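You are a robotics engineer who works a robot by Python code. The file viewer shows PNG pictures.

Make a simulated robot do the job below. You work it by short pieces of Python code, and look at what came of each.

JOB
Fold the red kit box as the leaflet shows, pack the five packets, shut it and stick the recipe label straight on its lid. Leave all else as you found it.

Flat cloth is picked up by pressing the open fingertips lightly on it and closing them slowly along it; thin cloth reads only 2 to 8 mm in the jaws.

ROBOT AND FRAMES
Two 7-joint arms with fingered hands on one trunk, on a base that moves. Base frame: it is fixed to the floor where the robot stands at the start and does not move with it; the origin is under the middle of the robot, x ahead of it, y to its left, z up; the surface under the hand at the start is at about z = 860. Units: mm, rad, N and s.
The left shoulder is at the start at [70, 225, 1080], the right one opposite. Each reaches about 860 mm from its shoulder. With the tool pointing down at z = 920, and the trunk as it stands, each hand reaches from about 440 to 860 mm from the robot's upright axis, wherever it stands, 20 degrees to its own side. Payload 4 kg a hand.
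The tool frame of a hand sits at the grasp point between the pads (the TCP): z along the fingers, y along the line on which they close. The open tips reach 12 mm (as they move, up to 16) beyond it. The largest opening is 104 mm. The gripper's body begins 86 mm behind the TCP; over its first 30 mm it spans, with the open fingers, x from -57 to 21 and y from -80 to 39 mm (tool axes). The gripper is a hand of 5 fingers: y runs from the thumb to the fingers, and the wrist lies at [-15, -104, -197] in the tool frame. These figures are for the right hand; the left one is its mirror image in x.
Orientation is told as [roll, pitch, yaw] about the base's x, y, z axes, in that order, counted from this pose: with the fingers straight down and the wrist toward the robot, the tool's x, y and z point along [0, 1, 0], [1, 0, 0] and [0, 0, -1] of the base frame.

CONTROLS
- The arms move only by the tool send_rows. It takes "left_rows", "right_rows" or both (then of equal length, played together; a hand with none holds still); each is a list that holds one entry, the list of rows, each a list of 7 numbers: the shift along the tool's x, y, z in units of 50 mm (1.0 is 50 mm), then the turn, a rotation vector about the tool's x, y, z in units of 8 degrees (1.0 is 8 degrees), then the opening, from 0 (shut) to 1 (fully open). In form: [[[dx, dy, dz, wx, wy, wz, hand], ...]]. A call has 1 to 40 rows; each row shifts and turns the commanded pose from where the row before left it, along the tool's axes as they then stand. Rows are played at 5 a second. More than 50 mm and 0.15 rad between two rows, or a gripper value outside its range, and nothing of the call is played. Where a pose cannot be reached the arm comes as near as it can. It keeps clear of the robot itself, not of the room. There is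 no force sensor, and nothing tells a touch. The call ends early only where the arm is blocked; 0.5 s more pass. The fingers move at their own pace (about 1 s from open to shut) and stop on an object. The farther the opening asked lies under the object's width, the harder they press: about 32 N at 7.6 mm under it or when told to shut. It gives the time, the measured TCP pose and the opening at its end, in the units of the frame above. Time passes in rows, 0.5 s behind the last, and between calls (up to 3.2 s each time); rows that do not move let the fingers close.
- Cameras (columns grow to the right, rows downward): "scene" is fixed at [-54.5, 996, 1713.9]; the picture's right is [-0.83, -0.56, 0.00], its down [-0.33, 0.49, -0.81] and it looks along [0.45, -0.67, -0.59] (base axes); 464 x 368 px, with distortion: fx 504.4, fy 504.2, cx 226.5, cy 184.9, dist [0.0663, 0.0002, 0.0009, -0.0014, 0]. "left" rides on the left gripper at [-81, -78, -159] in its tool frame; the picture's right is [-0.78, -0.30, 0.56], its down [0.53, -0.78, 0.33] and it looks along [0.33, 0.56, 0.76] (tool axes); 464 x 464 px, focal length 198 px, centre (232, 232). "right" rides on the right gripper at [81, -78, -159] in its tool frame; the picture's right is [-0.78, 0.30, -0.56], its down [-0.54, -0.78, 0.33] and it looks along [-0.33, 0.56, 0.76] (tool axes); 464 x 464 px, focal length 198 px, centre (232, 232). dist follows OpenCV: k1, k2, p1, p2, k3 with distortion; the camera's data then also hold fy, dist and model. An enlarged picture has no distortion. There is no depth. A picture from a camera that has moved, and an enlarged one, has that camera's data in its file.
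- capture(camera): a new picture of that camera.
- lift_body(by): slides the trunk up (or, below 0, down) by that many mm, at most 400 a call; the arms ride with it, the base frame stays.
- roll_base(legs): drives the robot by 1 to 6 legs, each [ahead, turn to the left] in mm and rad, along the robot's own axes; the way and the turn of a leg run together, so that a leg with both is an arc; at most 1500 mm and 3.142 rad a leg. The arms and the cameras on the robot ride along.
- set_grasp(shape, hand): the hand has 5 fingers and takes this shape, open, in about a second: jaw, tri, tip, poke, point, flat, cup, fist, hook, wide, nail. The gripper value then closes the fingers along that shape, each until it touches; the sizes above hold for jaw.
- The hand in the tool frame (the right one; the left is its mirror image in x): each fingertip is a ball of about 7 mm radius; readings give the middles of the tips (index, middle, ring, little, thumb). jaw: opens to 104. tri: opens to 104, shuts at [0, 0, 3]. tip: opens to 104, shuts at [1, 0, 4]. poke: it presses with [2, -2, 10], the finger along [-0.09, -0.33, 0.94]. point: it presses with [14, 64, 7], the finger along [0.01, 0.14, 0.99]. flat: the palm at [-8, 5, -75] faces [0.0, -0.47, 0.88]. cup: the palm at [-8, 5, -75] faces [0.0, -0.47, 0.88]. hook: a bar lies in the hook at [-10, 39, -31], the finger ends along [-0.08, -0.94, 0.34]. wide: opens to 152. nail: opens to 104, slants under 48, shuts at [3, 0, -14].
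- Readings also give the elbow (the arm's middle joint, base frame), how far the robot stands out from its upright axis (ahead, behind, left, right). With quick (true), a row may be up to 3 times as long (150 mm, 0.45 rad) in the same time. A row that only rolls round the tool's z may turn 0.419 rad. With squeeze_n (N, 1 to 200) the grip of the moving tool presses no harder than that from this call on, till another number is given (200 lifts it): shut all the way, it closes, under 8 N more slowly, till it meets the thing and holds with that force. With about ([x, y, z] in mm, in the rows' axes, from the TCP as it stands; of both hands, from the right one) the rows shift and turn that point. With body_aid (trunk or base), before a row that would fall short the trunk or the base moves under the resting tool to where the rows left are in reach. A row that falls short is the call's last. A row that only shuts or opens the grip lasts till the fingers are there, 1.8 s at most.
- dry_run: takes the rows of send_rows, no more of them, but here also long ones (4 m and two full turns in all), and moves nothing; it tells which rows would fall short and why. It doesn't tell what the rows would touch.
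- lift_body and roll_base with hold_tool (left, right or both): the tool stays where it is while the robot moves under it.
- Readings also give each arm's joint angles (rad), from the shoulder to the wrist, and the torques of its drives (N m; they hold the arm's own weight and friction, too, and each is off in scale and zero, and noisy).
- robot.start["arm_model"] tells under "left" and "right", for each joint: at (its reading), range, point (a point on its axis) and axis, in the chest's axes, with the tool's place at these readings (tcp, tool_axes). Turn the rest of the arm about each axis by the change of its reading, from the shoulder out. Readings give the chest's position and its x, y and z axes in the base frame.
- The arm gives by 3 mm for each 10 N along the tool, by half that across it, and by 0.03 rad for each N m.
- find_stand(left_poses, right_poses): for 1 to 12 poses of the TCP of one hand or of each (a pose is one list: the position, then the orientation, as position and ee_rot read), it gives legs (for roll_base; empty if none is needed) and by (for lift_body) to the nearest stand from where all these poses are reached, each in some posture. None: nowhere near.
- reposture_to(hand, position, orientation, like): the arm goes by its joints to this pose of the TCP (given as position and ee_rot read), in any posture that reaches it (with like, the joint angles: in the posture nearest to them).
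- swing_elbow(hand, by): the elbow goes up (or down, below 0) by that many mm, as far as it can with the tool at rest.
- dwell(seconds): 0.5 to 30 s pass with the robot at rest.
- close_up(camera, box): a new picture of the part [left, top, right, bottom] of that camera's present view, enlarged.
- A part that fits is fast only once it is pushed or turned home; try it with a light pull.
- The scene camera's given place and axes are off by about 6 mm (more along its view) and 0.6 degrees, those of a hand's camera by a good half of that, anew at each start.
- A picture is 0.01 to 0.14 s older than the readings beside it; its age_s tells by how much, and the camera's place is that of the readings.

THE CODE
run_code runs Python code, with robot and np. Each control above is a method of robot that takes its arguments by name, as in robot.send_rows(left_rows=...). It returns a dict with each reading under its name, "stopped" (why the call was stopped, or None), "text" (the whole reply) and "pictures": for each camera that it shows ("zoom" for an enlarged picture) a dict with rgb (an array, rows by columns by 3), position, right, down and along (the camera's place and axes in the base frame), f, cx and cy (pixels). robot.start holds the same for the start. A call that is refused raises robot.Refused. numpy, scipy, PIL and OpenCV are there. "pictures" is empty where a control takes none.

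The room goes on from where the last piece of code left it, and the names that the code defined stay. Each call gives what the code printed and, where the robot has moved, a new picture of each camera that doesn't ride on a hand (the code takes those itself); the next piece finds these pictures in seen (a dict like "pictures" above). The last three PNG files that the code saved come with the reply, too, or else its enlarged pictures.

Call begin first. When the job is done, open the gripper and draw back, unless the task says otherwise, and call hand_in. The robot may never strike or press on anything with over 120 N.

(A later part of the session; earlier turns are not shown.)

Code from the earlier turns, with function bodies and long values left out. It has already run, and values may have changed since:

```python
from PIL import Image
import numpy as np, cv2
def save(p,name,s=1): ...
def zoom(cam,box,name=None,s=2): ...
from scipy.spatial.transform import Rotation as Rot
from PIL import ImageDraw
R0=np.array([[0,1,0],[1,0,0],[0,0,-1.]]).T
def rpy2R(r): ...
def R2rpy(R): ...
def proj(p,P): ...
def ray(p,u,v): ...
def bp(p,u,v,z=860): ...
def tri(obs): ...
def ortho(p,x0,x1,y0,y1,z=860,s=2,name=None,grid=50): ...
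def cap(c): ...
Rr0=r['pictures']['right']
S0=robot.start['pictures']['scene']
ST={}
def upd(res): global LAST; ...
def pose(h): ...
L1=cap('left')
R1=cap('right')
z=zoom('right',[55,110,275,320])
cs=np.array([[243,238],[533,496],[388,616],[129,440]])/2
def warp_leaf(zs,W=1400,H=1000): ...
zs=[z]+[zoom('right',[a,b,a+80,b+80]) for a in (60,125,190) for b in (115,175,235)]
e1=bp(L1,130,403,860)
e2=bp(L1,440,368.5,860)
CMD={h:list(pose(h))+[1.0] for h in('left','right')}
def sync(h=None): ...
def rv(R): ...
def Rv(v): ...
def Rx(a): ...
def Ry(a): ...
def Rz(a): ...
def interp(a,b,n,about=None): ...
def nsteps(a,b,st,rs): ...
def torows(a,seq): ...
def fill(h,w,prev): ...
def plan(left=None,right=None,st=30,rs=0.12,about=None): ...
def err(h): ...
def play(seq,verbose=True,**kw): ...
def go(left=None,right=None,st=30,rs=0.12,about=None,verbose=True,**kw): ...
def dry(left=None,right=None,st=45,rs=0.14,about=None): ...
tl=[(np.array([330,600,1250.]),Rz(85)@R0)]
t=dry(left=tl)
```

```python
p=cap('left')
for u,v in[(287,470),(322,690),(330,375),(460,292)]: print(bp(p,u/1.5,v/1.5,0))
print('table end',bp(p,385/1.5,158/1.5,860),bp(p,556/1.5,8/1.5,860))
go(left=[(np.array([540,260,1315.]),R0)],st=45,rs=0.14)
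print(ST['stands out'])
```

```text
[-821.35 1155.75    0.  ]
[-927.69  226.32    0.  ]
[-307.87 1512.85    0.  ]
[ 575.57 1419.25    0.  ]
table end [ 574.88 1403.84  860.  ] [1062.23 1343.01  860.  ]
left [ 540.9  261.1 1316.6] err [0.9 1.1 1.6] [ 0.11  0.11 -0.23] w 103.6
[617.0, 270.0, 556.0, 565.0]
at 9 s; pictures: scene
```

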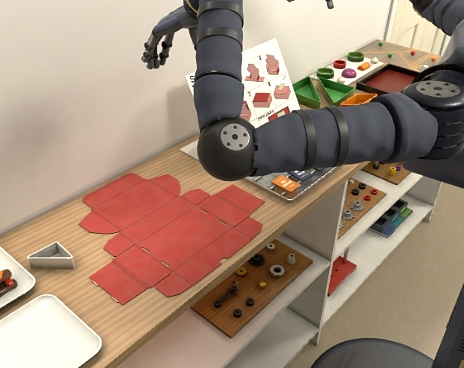

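```python
x,y,h=ST['robot x, y, heading']
tx,ty=22,323
a=np.arctan2(ty-y,tx-x); d=np.hypot(ty-y,tx-x)
res=upd(robot.roll_base(legs=[[0,float(a-h)],[float(d),0],[0,float(-0.127-a)]])); print(res['text']); sync()
save(cap('left'),'a.png',1.5);save(cap('right'),'b.png',1.5)
```

```text
t: 19.1
left_position: [591.9, 512.9, 1314.7]
left_ee_rot: [0.0, 0.002, -0.135]
left_gripper_width: 103.6
left_shape: jaw
left_fingertips: [[-6.0, 58.5, 3.2], [11.2, 59.6, 4.8], [27.9, 59.6, 0.0], [43.0, 56.4, -19.4], [-0.1, -58.5, 2.6]]
left_joint angles: [1.497, 0.906, -0.873, 1.871, 1.192, -1.777, 0.771]
left_joint torques: [14.31, -1.73, 7.36, 2.02, -0.91, 0.88, -0.1]
left_elbow: [369.6, 760.8, 1331.0]
right_position: [515.4, -31.9, 1315.1]
right_ee_rot: [-0.001, 0.0, -0.134]
right_gripper_width: 103.4
right_shape: jaw
right_fingertips: [[6.3, 57.9, 2.9], [-11.9, 58.5, 3.8], [-27.9, 58.9, 0.6], [-42.4, 57.0, -18.3], [-0.5, -58.5, 1.7]]
right_joint angles: [1.417, 0.951, -0.761, 1.871, -1.957, 1.792, -2.449]
right_joint torques: [14.44, 1.3, 4.89, 0.12, -0.56, -0.59, 0.04]
right_elbow: [226.9, -188.9, 1313.8]
trunk travel left (down, up): [-828.0, 112.0]
robot x, y, heading: [18.9, 327.9, -0.14]
stands out: [618.0, 270.0, 556.0, 566.0]
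chest position: [20.8, 327.6, 1333.7]
chest axes: [[0.9911, -0.1332, -0.0002], [0.1332, 0.9911, -0.0004], [0.0003, 0.0003, 1.0]]
at 19 s; pictures: scene, a.png, b.png
```

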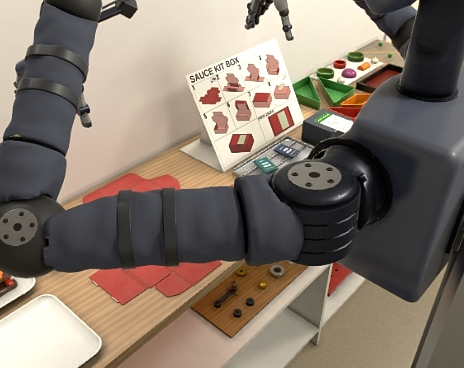

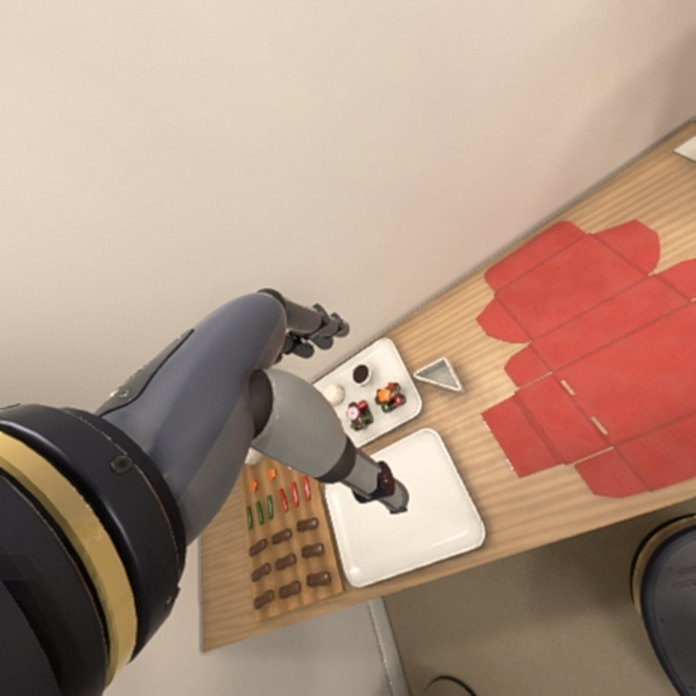

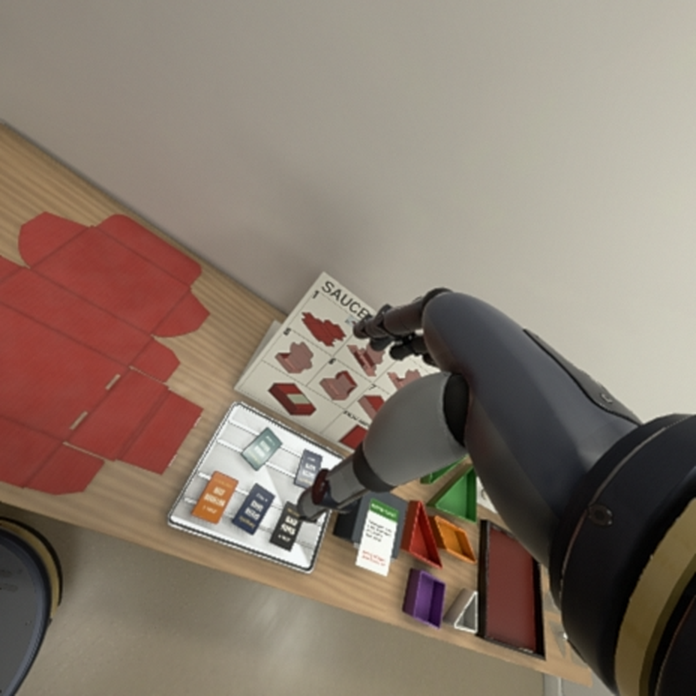

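```python
TH=-0.1336; TO=np.array([562.,251,860]); TR=Rv([0,0,TH])
def toT(P): return (np.asarray(P,float)-TO)@TR
def fromT(P): return np.asarray(P,float)@TR.T+TO
def pose(h): return toT(ST[h+'_position']), TR.T@rpy2R(ST[h+'_ee_rot'])
CAL={'left':np.zeros(6),'right':np.zeros(6)}
def conv(p,cam):
    q=dict(p); q['position']=toT(p['position'])
    for k in('right','down','along'): q[k]=np.asarray(p[k])@TR
    q['cam']=cam; q['raw']=(q['position'].copy(),np.stack([q['right'],q['down'],q['along']],1))
    if cam in('left','right'): q['tool']=pose(cam)
    return recal(q)
def recal(q):
    c=CAL.get(q['cam'])
    if c is not None:
        o,M=q['raw']; q['position']=o+M@c[:3]; M2=M@Rv(c[3:]); q['right'],q['down'],q['along']=M2.T
    return q
def cap(c,name=None,s=1.5):
    q=conv(robot.capture(camera=c)['pictures'][c],c)
    if name: save(q,name,s)
    return q
def zoom(cam,box,name=None,s=2):
    z=conv(robot.close_up(camera=cam,box=[int(b) for b in box])['pictures']['zoom'],cam)
    if name: save(z,name,s)
    return z
def zoomat(cam,P,half=45,name=None,s=2,full=None):
    p=full or cap(cam); u,v=proj(p,P); H,W=p['rgb'].shape[:2]
    u=np.clip(u,half,W-half); v=np.clip(v,half,H-half)
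    return zoom(cam,[u-half,v-half,u+half,v+half],name,s)
def bp(p,u,v,z=0):
    o,d=ray(p,u,v); return o+d*(z-o[2])/d[2]
def tips(h):
    p,R=pose(h); return np.array(ST[h+'_fingertips'])@R.T+p
def play(seq,verbose=True,**kw):
    n=len(next(iter(seq.values())))
    for i in range(0,n,40):
        args={h+'_rows':[torows(CMD[h],s[i:i+40])] for h,s in seq.items()}
        res=upd(robot.send_rows(**args,**kw))
        for h,s in seq.items(): CMD[h]=list(s[i:i+40][-1])
        if res['stopped']:
            print('STOPPED',res['stopped']); 
            for h in seq: print(h,pose(h)[0],'err',*err(h))
            return False
    if verbose:
        for h in seq: print(h,pose(h)[0].round(1),'err',*[e.round(1) for e in err(h)],'w',ST[h+'_gripper_width'])
    return True
def shape(h,s):
    r=upd(robot.set_grasp(shape=s,hand=h)); CMD[h][2]=1.0
    print(h,s,ST[h+'_gripper_width'],ST[h+'_fingertips'],r['stopped'])
sync(); print(CMD['left'][0],CMD['right'][0],toT(ST['chest position']))
shape('right','nail')
go(left=[((-20,150,200),R0)],right=[((-20,-130,200),R0,45/104)],st=40)
print(ST['right_fingertips'],ST['left_joint angles'],ST['right_joint angles'])
A1=cap('left','a.png',2);B1=cap('right','b.png',2)
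```

```text
[ -5.25 263.55 454.7 ] [  -8.5  -286.59  455.1 ] [-546.58    3.83  473.7 ]
right nail 103.3 [[0.6, 58.5, 3.2], [-9.2, -3.5, -42.2], [-25.3, -8.1, -50.4], [-37.1, -8.6, -55.7], [-0.5, -58.5, 1.7]] None
left [-20.4 150.2 200.8] err [-0.4  0.2  0.8] [ 0.   0.1 -0.1] w 103.6
right [ -18.5 -128.6  200.5] err [1.5 1.4 0.5] [-0.1  0.  -0. ] w 41.2
[[1.8, 25.9, -14.5], [-8.9, -3.7, -48.0], [-25.1, -6.7, -55.5], [-36.5, -8.8, -62.0], [1.2, -27.3, -13.7]] [1.033, 0.759, -1.173, 2.054, 0.642, -1.494, 1.154] [0.981, 0.7, -1.117, 2.047, -2.543, 1.546, -2.007]
at 22 s; pictures: scene, a.png, b.png
```

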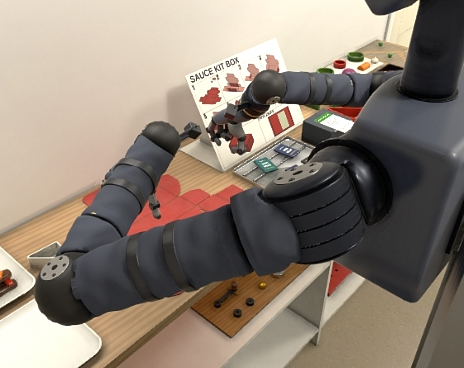

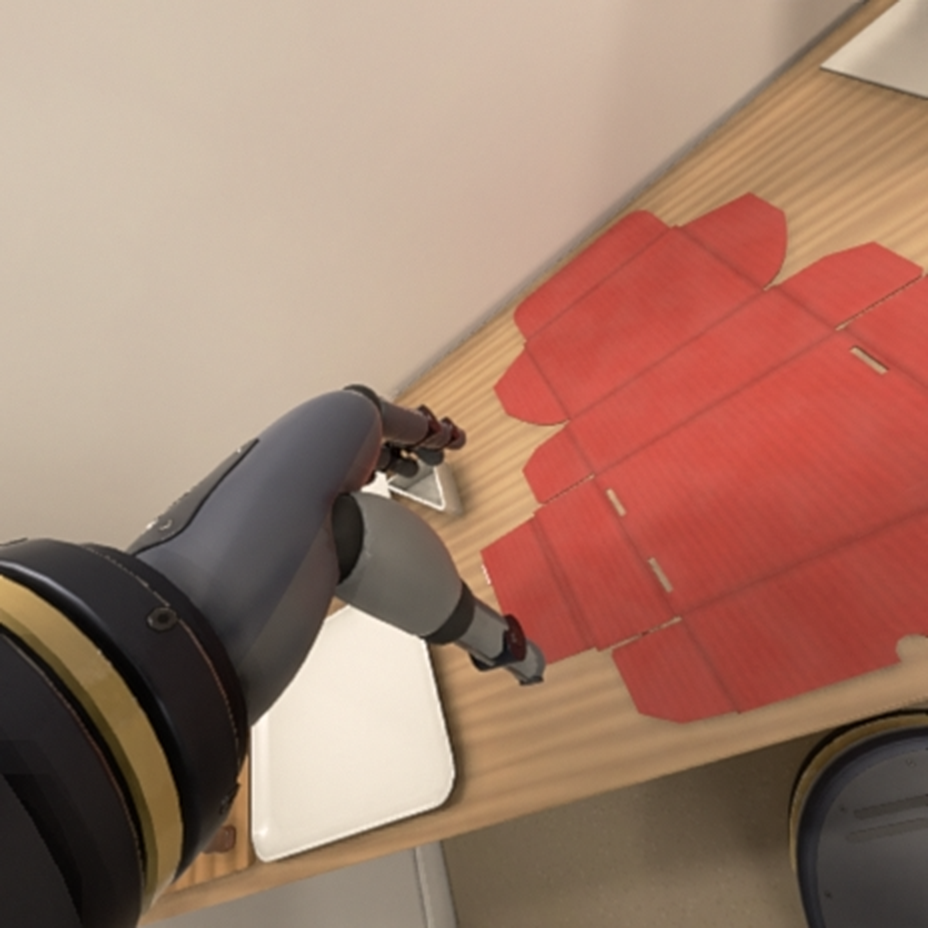

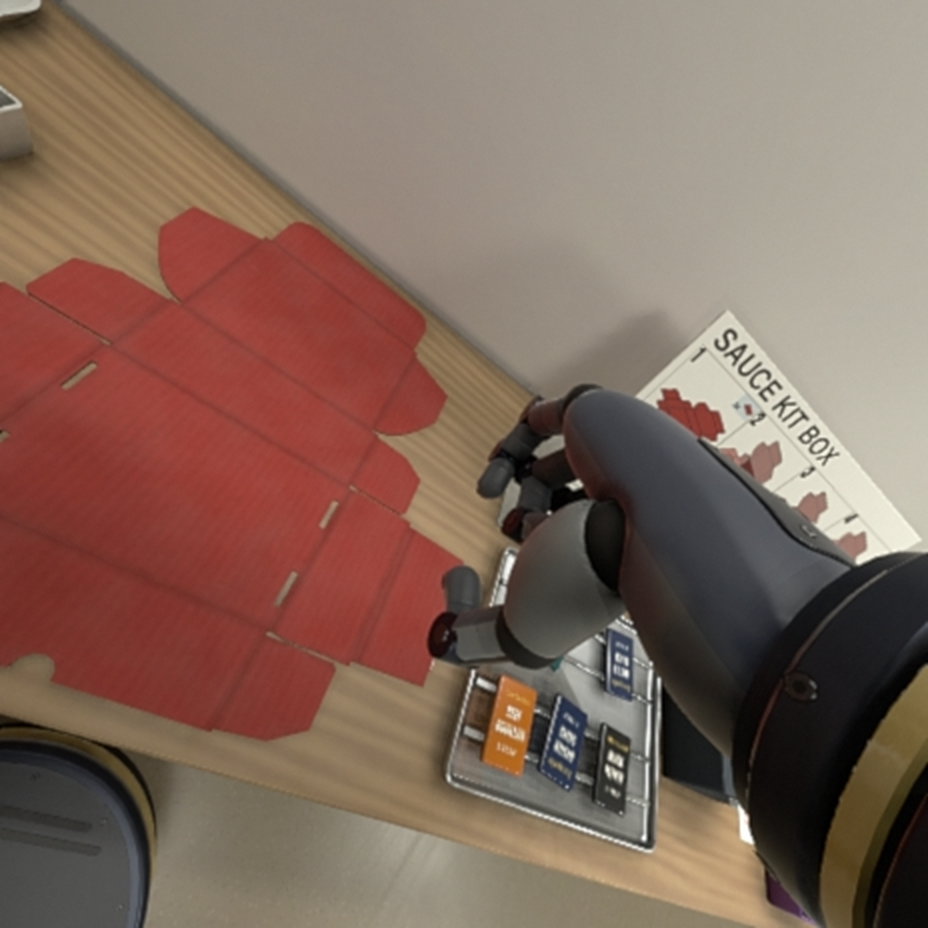

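```python
def gridpts(x0,x1,y0,y1,z,s):
    xs=x1-np.arange(int((x1-x0)*s))/s; ys=y1-np.arange(int((y1-y0)*s))/s
    X,Y=np.meshgrid(xs,ys,indexing='ij'); return np.stack([X,Y,np.full_like(X,z)],-1)
def tiles(cam,P,size=120,full=None):
    p=full or cap(cam); H,W=p['rgb'].shape[:2]
    uv=proj(p,P.reshape(-1,3)[::97]); m=(uv[:,0]>0)&(uv[:,1]>0)&(uv[:,0]<W)&(uv[:,1]<H); uv=uv[m]
    out=[p]
    if not len(uv): return out
    step=size-8
    u0,v0=np.maximum(uv.min(0)-4,0)
    for a,b in sorted(set(map(tuple,((uv-[u0,v0])//step).astype(int)))):
        u=min(max(0,u0+a*step-4),W-size); v=min(max(0,v0+b*step-4),H-size)
        out.append(zoom(cam,[u,v,u+size,v+size]))
    return out
def render(ps,P):
    out=np.zeros(P.shape[:2]+(3,),np.uint8)
    for zz in ps:
        uv=(proj(zz,P)-0.5).astype(np.float32); im=cv2.remap(zz['rgb'],uv[...,0],uv[...,1],cv2.INTER_CUBIC)
        m=(uv[...,0]>1)&(uv[...,1]>1)&(uv[...,0]<zz['rgb'].shape[1]-2)&(uv[...,1]<zz['rgb'].shape[0]-2)
        out[m]=im[m]
    return out
def gridsave(im,x0,x1,y0,y1,s,name,grid=50,lines=None):
    I=Image.fromarray(im); D=ImageDraw.Draw(I,'RGBA')
    if grid:
        for x in range(int(np.ceil(x0/grid)*grid),int(x1)+1,grid):
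            D.line([(0,(x1-x)*s),(I.width,(x1-x)*s)],fill=(0,255,255,60)); D.text((2,(x1-x)*s),str(x),fill=(0,0,255,255))
        for y in range(int(np.ceil(y0/grid)*grid),int(y1)+1,grid):
            D.line([((y1-y)*s,0),((y1-y)*s,I.height)],fill=(0,255,255,60)); D.text(((y1-y)*s+2,2),str(y),fill=(0,0,255,255))
    for ln in lines or []:
        D.line([((y1-q[1])*s,(x1-q[0])*s) for q in ln],fill=(255,255,0,200))
    I.save(name)
def mosaic(cam,x0,x1,y0,y1,z=0,s=2,name=None,size=120,grid=50,ps=None,lines=None):
    P=gridpts(x0,x1,y0,y1,z,s); ps=ps or tiles(cam,P,size); im=render(ps,P)
    if name: gridsave(im,x0,x1,y0,y1,s,name,grid,lines)
    return ps
ML=mosaic('left',-170,350,-280,280,z=3,s=2,name='a.png')
MR=mosaic('right',-170,350,-280,280,z=3,s=2,name='b.png')
print(len(ML),len(MR))
```

```text
13 11
at 22 s; pictures: a.png, b.png
```

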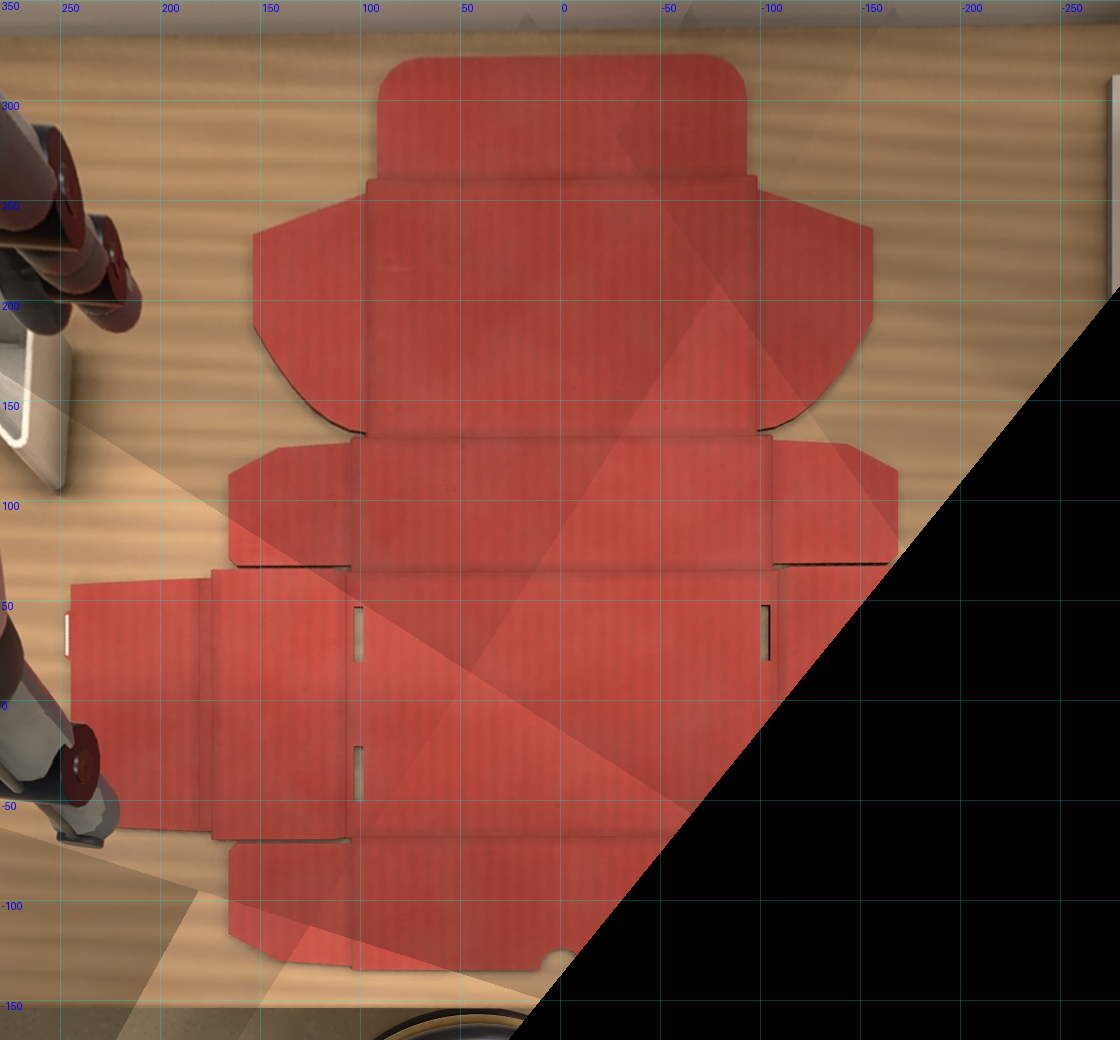

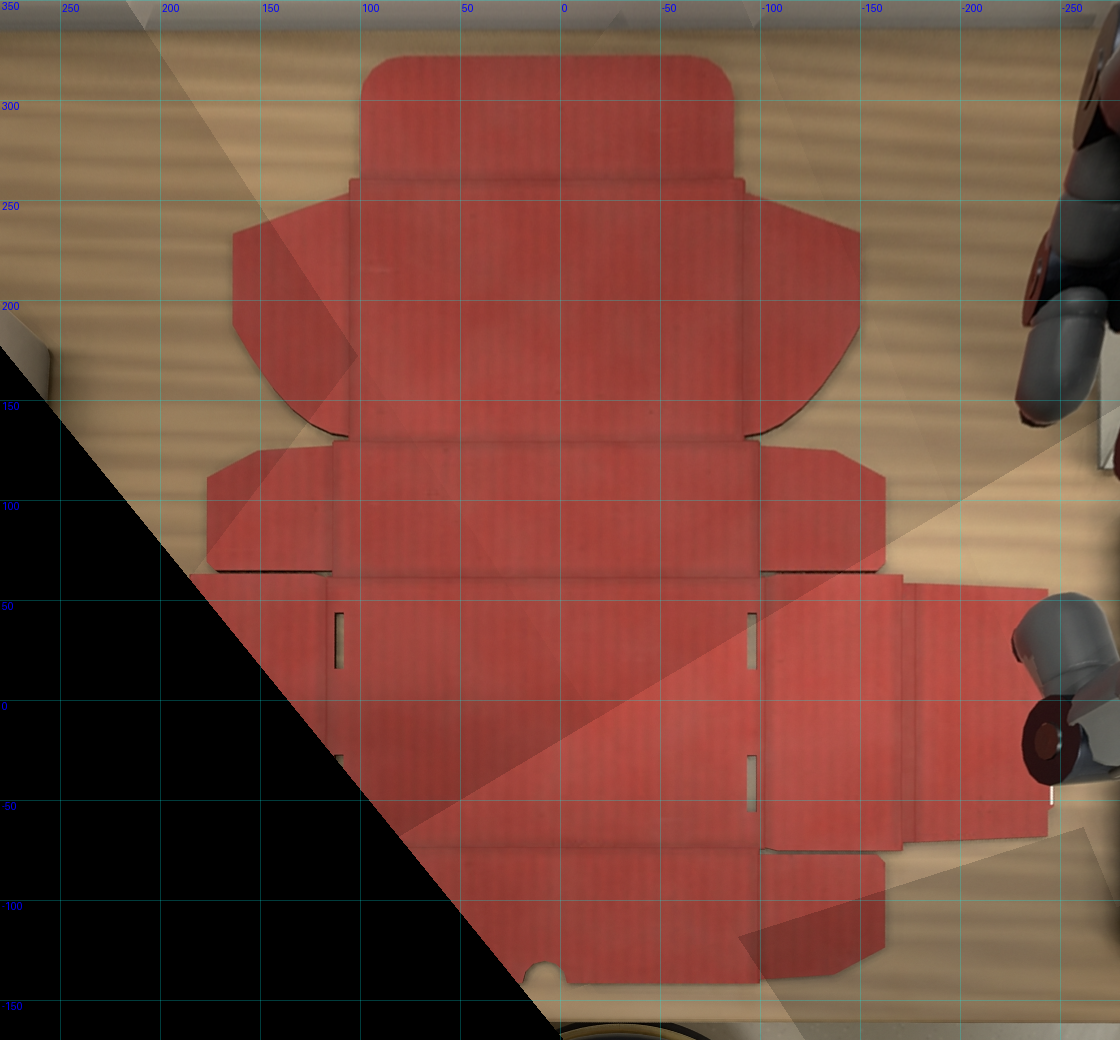

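```python
def redness(im):
    f=im.astype(np.float32); r,g,b=f[...,0],f[...,1],f[...,2]
    x=(r-g)/(r+g+1); return (np.clip((x-0.2)/0.12,0,1)*np.clip((r-60)/40,0,1)).astype(np.float32)
# features in left-mosaic coordinates (L) or right-mosaic (R)
FE=[('L',33,101),('L',-37,101),('R',30,-96),('R',-41,-96),('L',233,153),('L',235,-156),('L',257,94),('L',258,-96),('L',132,100),('L',133,-102),
    ('L',113,165),('R',111,-162),('L',-118,162),('R',-126,-158),('R',-136,8),('L',62,175),('R',60,-172),('L',312,84),('L',314,-85),('L',-70,168),('R',-75,-168)]
S4=4
TPL=[]
for c,x,y in FE:
    TPL.append(redness(render(ML if c=='L' else MR,gridpts(x-14,x+14,y-14,y+14,3,S4))))
FP=np.array([[x+(4 if c=='R' else 0),y+(-7 if c=='R' else 0),3.] for c,x,y in FE])
OBS=[]
def observe(cam,FPs=None):
    p=cap(cam); n=0
    for i,P in enumerate(FP):
        u,v=proj(p,P)
        if not(20<u<444 and 20<v<444): continue
        z=zoomat(cam,P,40,full=p)
        G=gridpts(P[0]-26,P[0]+26,P[1]-26,P[1]+26,3,S4)
        im=render([p,z],G); m=redness(im)
        r=cv2.matchTemplate(m,TPL[i],cv2.TM_CCOEFF_NORMED); _,sc,_,(a,b)=cv2.minMaxLoc(r)
        if sc<0.85 or a in(0,r.shape[1]-1) or b in(0,r.shape[0]-1): continue
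        Q=np.array([P[0]+26-14-b/S4,P[1]+26-14-a/S4,3])
        OBS.append((cam,i,p,proj(p,Q),sc)); n+=1
    return n
print(observe('left'),observe('right'))
shape('left','nail')
def mir(R):
    M=np.diag([1,-1,1.]); return M@R@np.diag([-1,1,1.])
def mp(p): return np.array([p[0],-p[1],p[2]],float)
views=[((-20,130,90),R0),((60,150,130),Rz(-45)@R0),((20,130,130),Rz(-80)@R0),((-20,150,150),Rz(-20)@Ry(-25)@R0),((60,170,180),Rz(30)@Ry(15)@R0)]
for P,R in views:
    t=dry(left=[(P,R)],right=[(mp(P),mir(R))]); print(t[:200])
```

```text
16 17
left nail 97.9 [[0.5, 57.7, 2.5], [8.8, -3.9, -45.3], [25.2, -6.8, -50.9], [37.3, -9.9, -55.8], [-0.1, -58.5, 2.6]] None
every row is in reach
left fingertips at the last pose, as now bent (base frame): [[618.0, 375.0, 949.0], [557.0, 393.0, 997.0], [557.0, 409.0, 1003.0], [557.0, 421.0, 1009.0], [502.0, 391.0, 949.0]]

every row is in reach
left fingertips at the last pose, as now bent (base frame): [[677.0, 346.0, 989.0], [647.0, 401.0, 1037.0], [657.0, 414.0, 1042.0], [667.0, 421.0, 1050.0], [606.0, 440.0, 989.0]]
right hand would fall short: row 7, 8, 9, 10 (row 7: joint 7 at its end (1 is at the shoulder); short by 6.0 mm and 0.122 rad; another posture of the arm reaches the last pose; with body_aid the robot
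right hand would fall short: row 3 (row 3: joint 5 at its end (1 is at the shoulder); short by 6.0 mm and 0.07 rad; another posture of the arm reaches the last pose; with body_aid the robot looks for 
every row is in reach
left fingertips at the last pose, as now bent (base frame): [[696.0, 433.0, 1025.0], [650.0, 424.0, 1088.0], [641.0, 438.0, 1094.0], [637.0, 449.0, 1103.0], [591.0, 390.0, 1055.0
at 23 s; pictures: scene, 100_zoom.png, 101_zoom.png, 102_zoom.png
```

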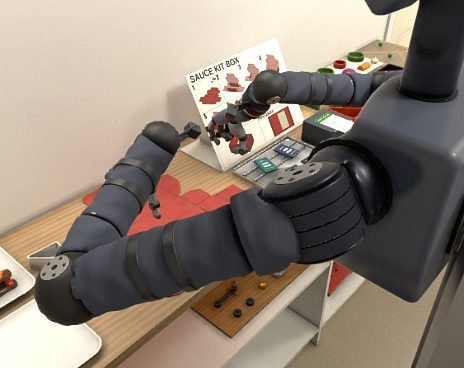

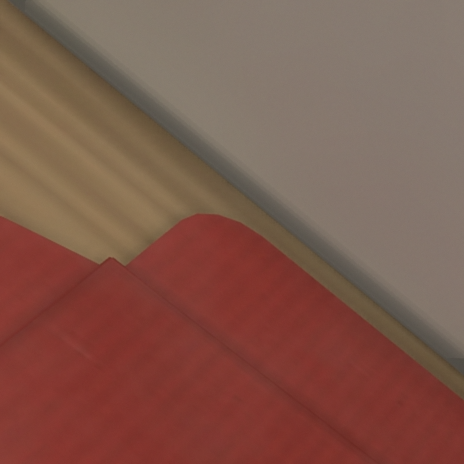

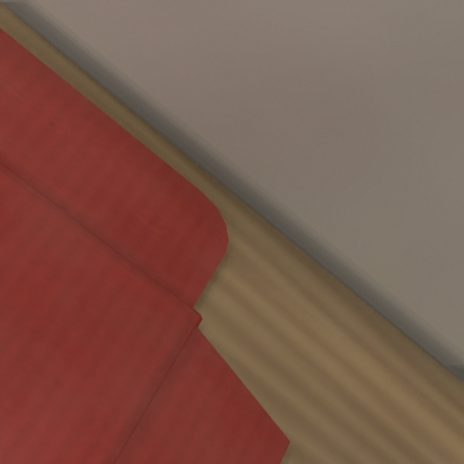

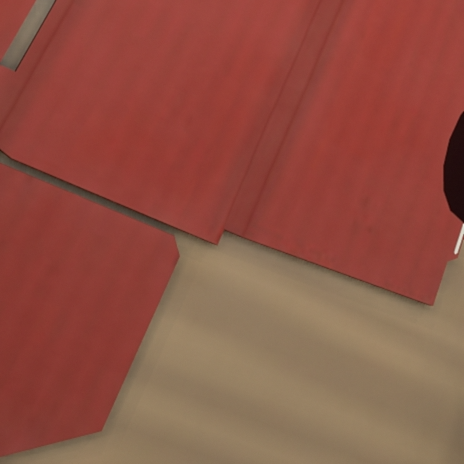

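```python
def tiny(): Image.new('RGB',(8,8)).save('t.png')
go(left=[((-20,260,200),R0)],right=[((-90,-170,400),R0)],st=45)
print(ST['left_joint angles'],ST['right_joint angles'])
P=fromT((-90,-170,400)); o=R2rpy(TR@R0)
try:
    r=upd(robot.reposture_to(hand='right',position=P.tolist(),orientation=o.tolist(),like=[1.3,0.9,-1.0,2.0,1.0,-1.7,0.9])); print(r['stopped'])
except robot.Refused as e: print('refused',e)
print(ST['right_joint angles'],err('right'))
tiny()
```

```text
left [-20.2 260.6 202.4] err [-0.2  0.6  2.4] [ 0.   0.1 -0.1] w 97.9
right [ -92.  -168.6  399.9] err [-2.   1.4 -0.1] [-0.1  0.  -0. ] w 45.3
[0.984, 1.075, -1.107, 2.068, 0.78, -1.258, 0.983] [1.531, 0.874, -1.044, 2.264, -1.92, 1.808, -1.909]
None
[1.534, 0.892, -1.073, 2.269, 1.211, -1.777, 1.236] (array([ 0.64,  0.79, -0.5 ]), array([ 0.29, -0.11,  0.15]))
at 33 s; pictures: scene, t.png
```

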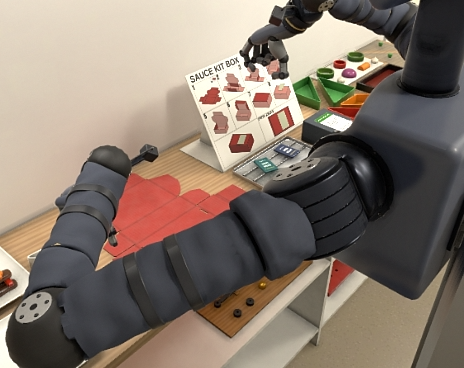

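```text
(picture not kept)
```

```python
R1c=conv(R1,'old'); R0c=conv(Rr0,'old'); S0c=conv(S0,'scene'); L1c=conv(L1,'old')
print(tri([(R1c,243/2,238/2),(S0c,185,75),(L1c,754/2,225/2)]))
print(tri([(R1c,533/2,496/2),(S0c,275,38),(R0c,756/2,411/2)]))
print(bp(R1c,129/2,440/2),bp(R1c,388/2,616/2))
AM=robot.start['arm_model']
def chest():
    return toT(ST['chest position']), TR.T@np.array(ST['chest axes']).T
def fk(h,q,ch=None):
    m=AM[h]; R=np.eye(3); t=np.zeros(3); pts=[];axs=[]
    for i in range(7):
        p=np.array(m['point'][i]); a=np.array(m['axis'][i]); a=a/np.linalg.norm(a)
        pts.append(R@p+t); axs.append(R@a)
        Ri=Rv(a*(q[i]-m['at'][i])); t=t+R@(p-Ri@p); R=R@Ri
    c,C=ch or chest()
    return C@(R@np.array(m['tcp'])+t)+c, C@R@np.array(m['tool_axes']).T, np.array(pts)@C.T+c, np.array(axs)@C.T
for h in('left','right'):
    p,R,pts,_=fk(h,ST[h+'_joint angles']); print(p-pose(h)[0],np.degrees(rv(R@pose(h)[1].T)),pts[3],toT(ST[h+'_elbow']),pts[5])
def dry(left=None,right=None,st=45,rs=0.14,about=None):
    seq=plan(left,right,st,rs,about)
    n=len(next(iter(seq.values()))); 
    if n>40:
        idx=np.unique(np.linspace(0,n-1,40).round().astype(int)); seq={h:[s[i] for i in idx] for h,s in seq.items()}
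    t=robot.dry_run(**{h+'_rows':[torows(CMD[h],s)] for h,s in seq.items()})['text']
    return 'ok' if t.startswith('every') else ' | '.join(x for x in t.split('\n') if 'fingertips at' not in x)[:420]
go(right=[((-20,-200,220),R0)],st=45)
for P,R in views: print(dry(left=[(P,R)],right=[(mp(P),mir(R))]))
tiny()
```

```text
(array([ 268.32, -268.29,  264.24]), [array([1.4, 0.4]), array([ 1.4, -0.8]), array([-3.4,  2.6])])
(array([ 273.47, -692.35,  259.73]), [array([ 0.1, -0.4]), array([ 1. , -2.1]), array([-5.7,  0.5])])
[ 113.45 -267.64    0.  ] [ 115.65 -691.56    0.  ]
[-0.71  0.18  0.81] [0.07 0.02 0.02] [-328.1   509.8   389.14] [-326.97  510.19  389.  ] [-124.35  275.61  400.3 ]
[-0.06 -1.33  1.14] [-0.06 -0.05 -0.18] [-254.33 -467.73  480.24] [-252.07 -468.25  481.  ] [-194.53 -186.38  597.54]
right [ -20.6 -201.3  220.2] err [-0.6 -1.3  0.2] [0.1 0.1 0.1] w 45.4
ok
ok
ok
ok
ok
at 37 s; pictures: scene, t.png
```

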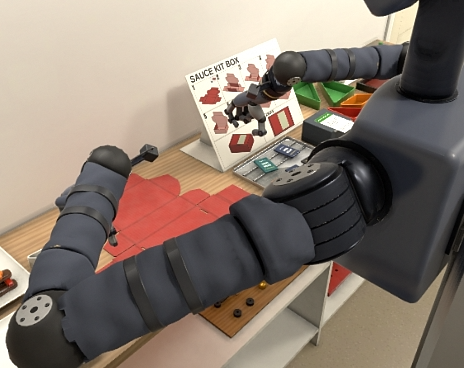

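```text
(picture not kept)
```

```python
print(observe('left'),observe('right'))
for P,R in views:
    if not go(left=[(P,R)],right=[(mp(P),mir(R))],st=45,rs=0.14): break
    robot.dwell(seconds=0.5); upd(robot.dwell(seconds=0.5))
    print(observe('left'),observe('right'))
from scipy.optimize import least_squares
def resid(x,prior=True):
    CAL['left']=x[:6]*[1,1,1,.001,.001,.001];CAL['right']=x[6:12]*[1,1,1,.001,.001,.001]; F=x[12:].reshape(-1,3); r=[]
    done=set()
    for cam,i,p,uv,sc in OBS:
        if id(p) not in done: recal(p); done.add(id(p))
        r+=list((proj(p,F[i])-uv)/0.3)
    if prior: r+=list(x[:12]/np.array([3,3,3,6,6,6]*2))+list((F-FP).ravel()/20)
    return np.array(r)
sol=least_squares(resid,np.r_[np.zeros(12),FP.ravel()],loss='soft_l1')
r=resid(sol.x,False)*0.3; print('rms px',r.std(),np.median(abs(r)),len(OBS)); print(sol.x[:12].reshape(2,6))
F=sol.x[12:].reshape(-1,3)
for i in range(len(F)): print(FE[i],F[i],sum(o[1]==i for o in OBS))
tiny()
```

```text
13 14
left [-19.8 131.9  92.4] err [0.2 1.9 2.4] [ 0.   0.1 -0.1] w 97.9
right [ -18.9 -130.9   90.8] err [ 1.1 -0.9  0.8] [0.1 0.1 0.1] w 45.4
14 14
left [ 62.  151.  130.7] err [2.  1.  0.7] [-0.1 -0.   0.4] w 97.9
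right [  60.6 -151.   129.7] err [ 0.6 -1.  -0.3] [-0.1  0.2  0.1] w 45.4
14 14
left [ 20.  131.  131.1] err [0.  1.  1.1] [-0.1  0.3 -0.2] w 97.9
right [  19.6 -130.5  129.4] err [-0.4 -0.5 -0.6] [-0.1 -0.2  0.2] w 45.4
14 14
left [-19.1 151.7 152.1] err [0.9 1.7 2.1] [-0.2 -0.   0.1] w 97.9
right [ -20.3 -150.8  150.2] err [-0.3 -0.8  0.2] [ 0.1 -0.1  0.1] w 45.4
17 17
left [ 60.2 170.1 182. ] err [0.2 0.1 2. ] [ 0.3 -0.2  0.1] w 97.9
right [  60.3 -171.2  181.6] err [ 0.3 -1.2  1.6] [ 0.1 -0.1 -0. ] w 45.4
11 11
rms px 0.41734335785793386 0.21040823302993772 200
[[-4.7   2.21  1.69  4.02  1.75 11.36]
 [-2.22  0.59  6.22 -2.36  2.64 10.07]]
('L', 33, 101) [ 34.19 106.36   3.02] 11
('L', -37, 101) [-35.77 107.03   2.79] 9
('R', 30, -96) [ 31.58 -96.88   4.02] 12
('R', -41, -96) [-37.73 -96.04   4.26] 9
('L', 233, 153) [234.12 156.26   3.38] 11
('L', 235, -156) [ 229.11 -151.13    4.28] 10
('L', 257, 94) [257.76  97.18   2.45] 10
('L', 258, -96) [253.7  -92.65   3.36] 10
('L', 132, 100) [132.66 104.     2.77] 12
('L', 133, -102) [129.73 -97.     3.64] 12
('L', 113, 165) [114.34 169.52   3.41] 9
('R', 111, -162) [ 109.77 -162.08    4.48] 11
('L', -118, 162) [-116.26  169.06    2.84] 7
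('R', -126, -158) [-121.59 -155.4     3.91] 7
('R', -136, 8) [-130.01    7.13    2.8 ] 5
('L', 62, 175) [ 63.83 179.62   2.99] 10
('R', 60, -172) [  60.33 -171.31    3.21] 10
('L', 312, 84) [311.71  86.49   3.1 ] 10
('L', 314, -85) [308.7  -82.13   3.83] 10
('L', -70, 168) [-67.96 174.6    2.6 ] 7
('R', -75, -168) [ -71.9  -165.82    3.74] 8
at 72 s; pictures: scene, t.png
```

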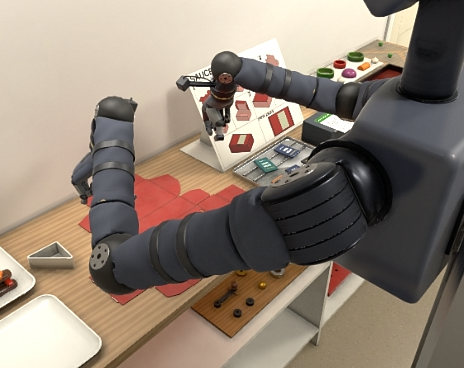

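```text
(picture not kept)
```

```python
resid(sol.x)
for q in ML+MR: recal(q)
G=gridpts(-170,350,-280,280,3,2)
a=render(ML,G); b=render(MR,G)
im=a.copy(); im[:,560:]=b[:,560:]
gridsave(im,-170,350,-280,280,2,'a.png',grid=20)
```

```text
at 72 s; pictures: a.png
```

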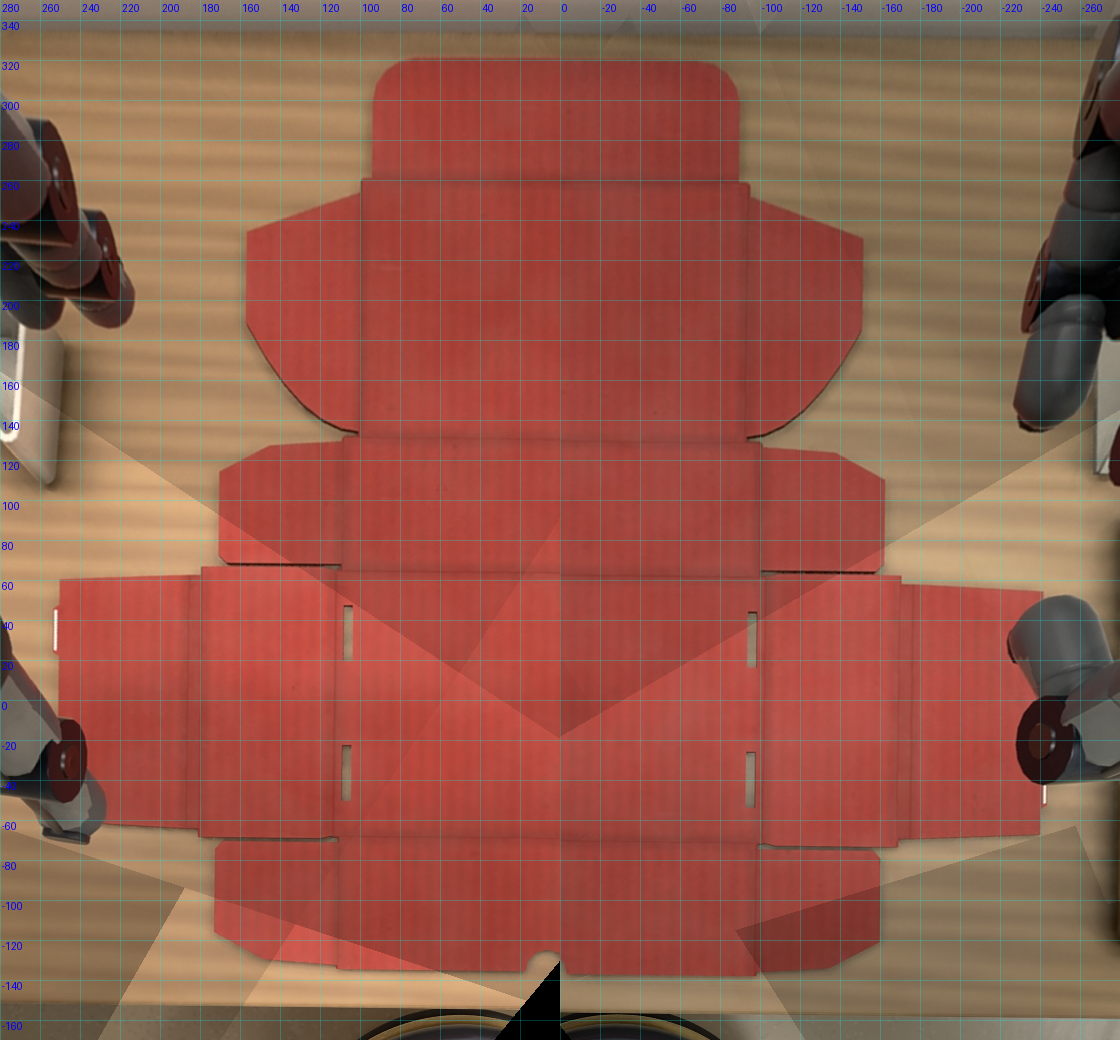

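```python
RLs=Rz(-90)@Ry(-30)@R0
go(left=[((20,150,110),RLs)],right=[((0,-80,130),R0,40/104)],st=45,rs=0.14)
def sideview(cam,h,name=None,s=3,ps=None):
    p,R=pose(h)
    ys=np.arange(-150,130,1/s); zs=np.arange(-170,40,1/s)
    Z,Y=np.meshgrid(zs,ys,indexing='ij'); P=np.stack([np.zeros_like(Y),Y,Z],-1)@R.T+p
    im=render(tiles(cam,P,130),P); I=Image.fromarray(im); D=ImageDraw.Draw(I,'RGBA')
    for y in range(-140,130,20): D.line([((y+150)*s,0),((y+150)*s,I.height)],fill=(0,255,255,50)); D.text(((y+150)*s+2,2),str(y),fill=(0,0,255))
    for z in range(-160,40,20): D.line([(0,(z+170)*s),(I.width,(z+170)*s)],fill=(0,255,255,50)); D.text((2,(z+170)*s),str(z),fill=(0,0,255))
    for t in ST[h+'_fingertips']:
        a,b=(t[1]+150)*s,(t[2]+170)*s; D.ellipse([a-7*s,b-7*s,a+7*s,b+7*s],outline=(255,255,0))
    I.save(name)
sideview('left','right','a.png'); print(ST['right_fingertips'])
shape('right','poke'); upd(robot.dwell(seconds=0.5)); sideview('left','right','b.png')
shape('right','point'); upd(robot.dwell(seconds=0.5)); sideview('left','right','c.png')
```

```text
left [ 20.3 152.1 111.6] err [0.3 2.1 1.6] [-0.1  0.2  0.2] w 97.9
right [  0.8 -80.8 130.8] err [ 0.8 -0.8  0.8] [-0.1  0.3 -0.1] w 40.5
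[[0.5, 28.0, -13.7], [-9.2, -3.1, -46.7], [-24.8, -7.0, -55.6], [-37.0, -8.0, -61.5], [2.2, -28.4, -15.0]]
right poke 0.0 [[0.9, 7.3, 5.6], [-10.3, -4.2, -45.2], [-25.4, -7.1, -51.0], [-37.7, -9.5, -55.2], [10.9, 0.9, -38.5]] None
right point 0.0 [[13.1, 64.9, -1.7], [-9.6, -7.9, -54.9], [-25.1, -10.8, -57.2], [-37.1, -11.0, -60.7], [19.3, 32.5, -25.8]] None
at 85 s; pictures: scene, a.png, b.png, c.png
```

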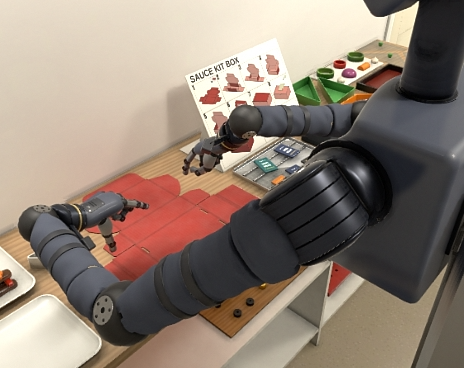

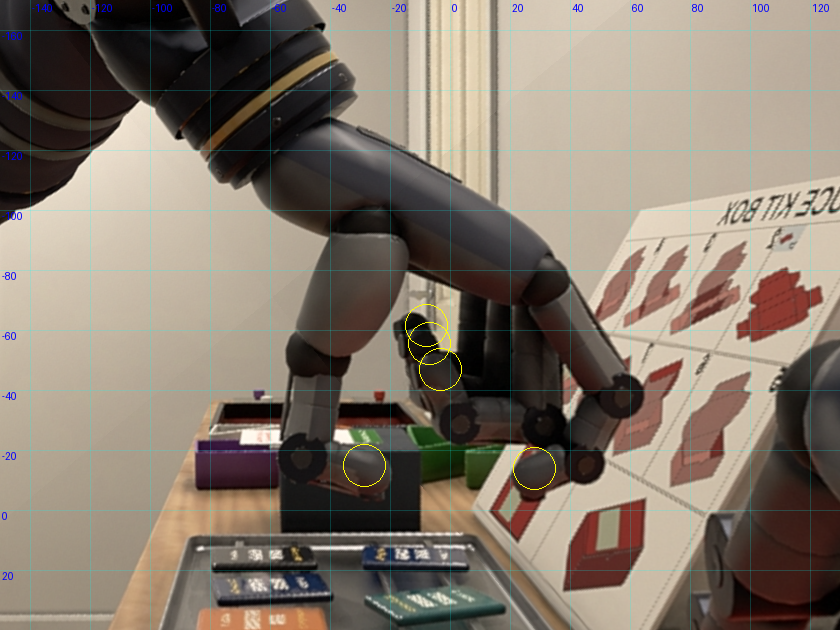

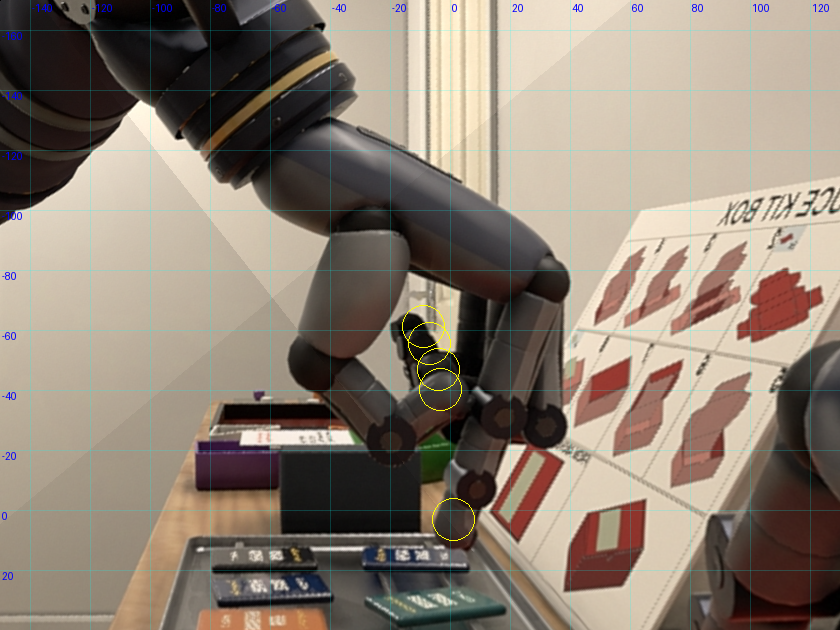

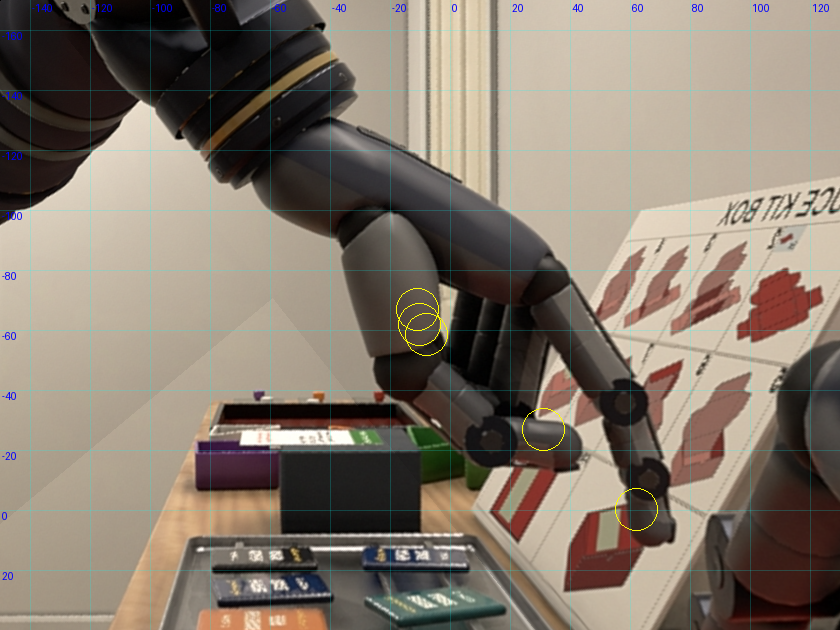

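```python
shape('right','nail'); go(right=[((-120,-60,130),R0,45/104)],st=40)
shape('left','point'); upd(robot.dwell(seconds=1.0)); print(ST['left_fingertips'])
PT={'left':np.array([-13.5,62.5,0.]),'right':np.array([13.5,62.5,0.])}
def at(P,R,o): return np.asarray(P,float)-R@np.asarray(o,float)
RH=Rz(-90)@R0
go(left=[(at((-15,75,40),RH,PT['left']),RH)],st=30)
def force(h,t0):
    q=ST[h+'_joint angles']; p,R,pts,axs=fk(h,q); J=np.array([np.cross(a,(p-o)/1000) for a,o in zip(axs,pts)])
    return np.linalg.lstsq(J[:6],-(np.array(ST[h+'_joint torques'])-t0)[:6],rcond=None)[0]
go(left=[(at((-15,75,20),RH,PT['left']),RH)],st=10); t0=np.array(ST['left_joint torques'])
for z in (17,15,13,12,11,10,9):
    go(left=[(at((-15,75,z),RH,PT['left']),RH)],verbose=False)
    print(z,err('left')[0],tips('left')[0],ST['left_fingertips'][0],force('left',t0))
cap('right','a.png')
```

```text
right nail 91.5 [[1.2, 57.8, 2.0], [-9.5, -5.7, -48.2], [-24.9, -7.6, -57.6], [-36.4, -8.6, -61.5], [1.3, -54.8, 2.5]] None
right [-120.   -61.7  129. ] err [-0.  -1.7 -1. ] [-0.  -0.1 -0.1] w 42.5
left point 0.3 [[-13.8, 65.2, -0.9], [10.2, -7.6, -52.4], [25.1, -10.3, -56.7], [37.8, -9.8, -62.2], [-17.7, 32.8, -26.0]] None
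[[-13.3, 62.2, -0.6], [9.8, -6.8, -58.4], [24.5, -10.0, -63.1], [37.3, -9.6, -67.1], [-17.0, 30.6, -27.2]]
left [ -1.4 138.6  43.1] err [0.1 1.1 3.1] [ 0.1 -0.3  0.4] w 95.9
left [ -0.6 138.4  21.8] err [0.9 0.9 1.8] [-0.1 -0.2  0.3] w 95.9
17 [-0.92  2.12  0.5 ] [-15.39  77.35  18.17] [-13.3, 62.2, -0.6] [ 0.38 -0.67 -1.35]
15 [-1.12  0.58  1.2 ] [-15.58  75.81  16.87] [-13.3, 62.2, -0.6] [-0.31  1.33 -0.27]
13 [0.24 0.97 1.7 ] [-14.22  76.2   15.37] [-13.3, 62.2, -0.6] [-0.59  0.27  1.55]
12 [0.62 0.41 2.  ] [-13.84  75.64  14.67] [-13.3, 62.2, -0.6] [-0.65  0.7  -0.06]
11 [ 0.23 -0.45  2.  ] [-14.23  74.78  13.67] [-13.3, 62.2, -0.6] [ 1.72 -1.1  -2.7 ]
10 [0.9  1.36 2.5 ] [-13.57  76.59  13.17] [-13.3, 62.2, -0.6] [ 0.86  0.26 -0.16]
9 [0.83 1.15 3.4 ] [-13.64  76.38  13.07] [-13.3, 62.2, -0.6] [ 0.95 -0.53 -2.02]
at 98 s; pictures: scene, a.png
```

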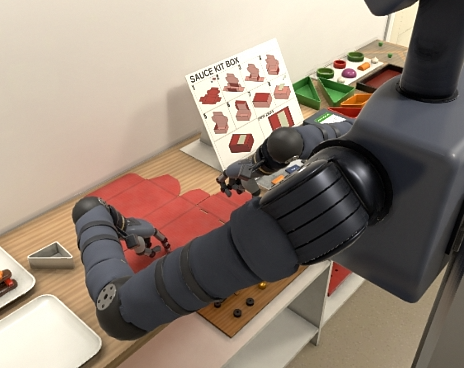

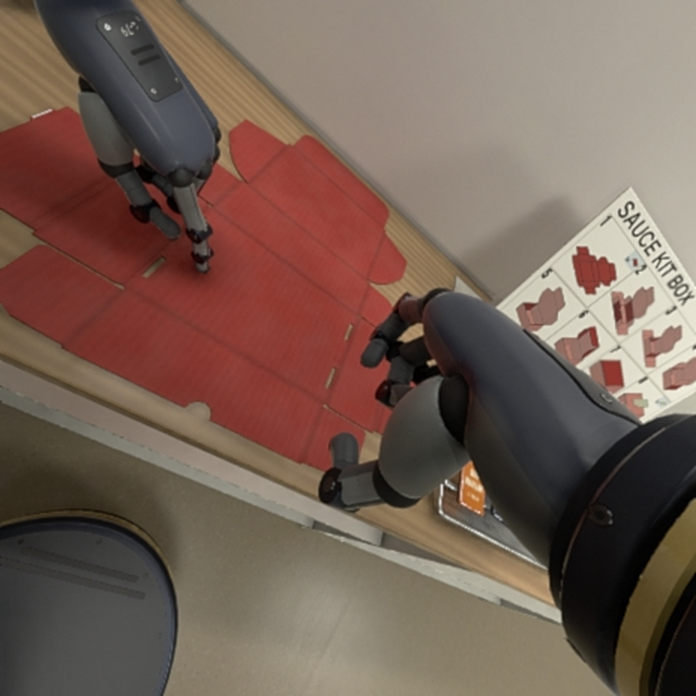

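```python
for z in (8,7):
    go(left=[(at((-15,75,z),RH,PT['left']),RH)],verbose=False)
    print(z,err('left')[0],tips('left')[0],ST['left_fingertips'][0],force('left',t0))
print(ST['right_fingertips'])
TN={'right':np.array([1.5,-29.,-14.]),'left':np.array([-1.5,-29.,-14.])}
RN=Ry(-8)@R0
go(right=[(at((-151,-35,40),RN,TN['right']),RN)],st=30)
go(right=[(at((-151,-35,18),RN,TN['right']),RN)],st=10); t0r=np.array(ST['right_joint torques'])
for z in (15,13,12,11,10,9,8):
    go(right=[(at((-151,-35,z),RN,TN['right']),RN)],verbose=False)
    print(z,err('right')[0],tips('right')[4],ST['right_fingertips'][4],force('right',t0r))
zoomat('left',(-140,-35,8),39,'a.png'); zoomat('right',(-140,-35,8),45,'b.png',1.5)
```

```text
8 [0.82 0.44 2.4 ] [-13.65  75.67  11.07] [-13.3, 62.2, -0.6] [0.03 0.41 0.63]
7 [0.58 2.22 1.4 ] [-13.89  77.45   9.07] [-13.3, 62.2, -0.6] [ 0.74  0.09 -0.37]
[[1.1, 29.0, -14.0], [-9.7, -3.7, -46.3], [-24.9, -6.2, -54.8], [-37.1, -7.1, -62.1], [1.5, -30.4, -14.6]]
right [-120.7  -37.6   30.1] err [-0.3 -1.1 -0.1] [-0.1  0.1 -0.1] w 45.1
right [-119.7  -36.2    9.1] err [0.6 0.3 0.9] [-0.1  0.2 -0. ] w 45.1
15 [ 1.98 -0.29  0.53] [-150.47  -35.2    15.98] [1.5, -30.4, -14.6] [ 0.55  0.55 -0.28]
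13 [0.29 0.99 0.03] [-152.16  -33.91   13.48] [1.5, -30.4, -14.6] [-0.75 -1.92  1.55]
12 [ 0.47 -0.29  0.53] [-151.98  -35.2    12.98] [1.5, -30.4, -14.6] [-0.91 -2.06  1.51]
11 [ 0.98 -0.33 -0.37] [-151.47  -35.24   11.08] [1.5, -30.4, -14.6] [-0.1  -1.18  0.27]
10 [ 0.86 -0.24  0.73] [-151.59  -35.15   11.18] [1.5, -30.4, -14.6] [ 0.35 -0.22 -0.5 ]
9 [ 1.5  -0.46  0.93] [-150.95  -35.37   10.38] [1.5, -30.4, -14.6] [ 0.17 -0.8   0.06]
8 [ 1.35 -0.08  1.03] [-151.1   -34.98    9.48] [1.5, -30.4, -14.6] [-0.53 -1.46  0.57]
at 106 s; pictures: scene, a.png, b.png
```

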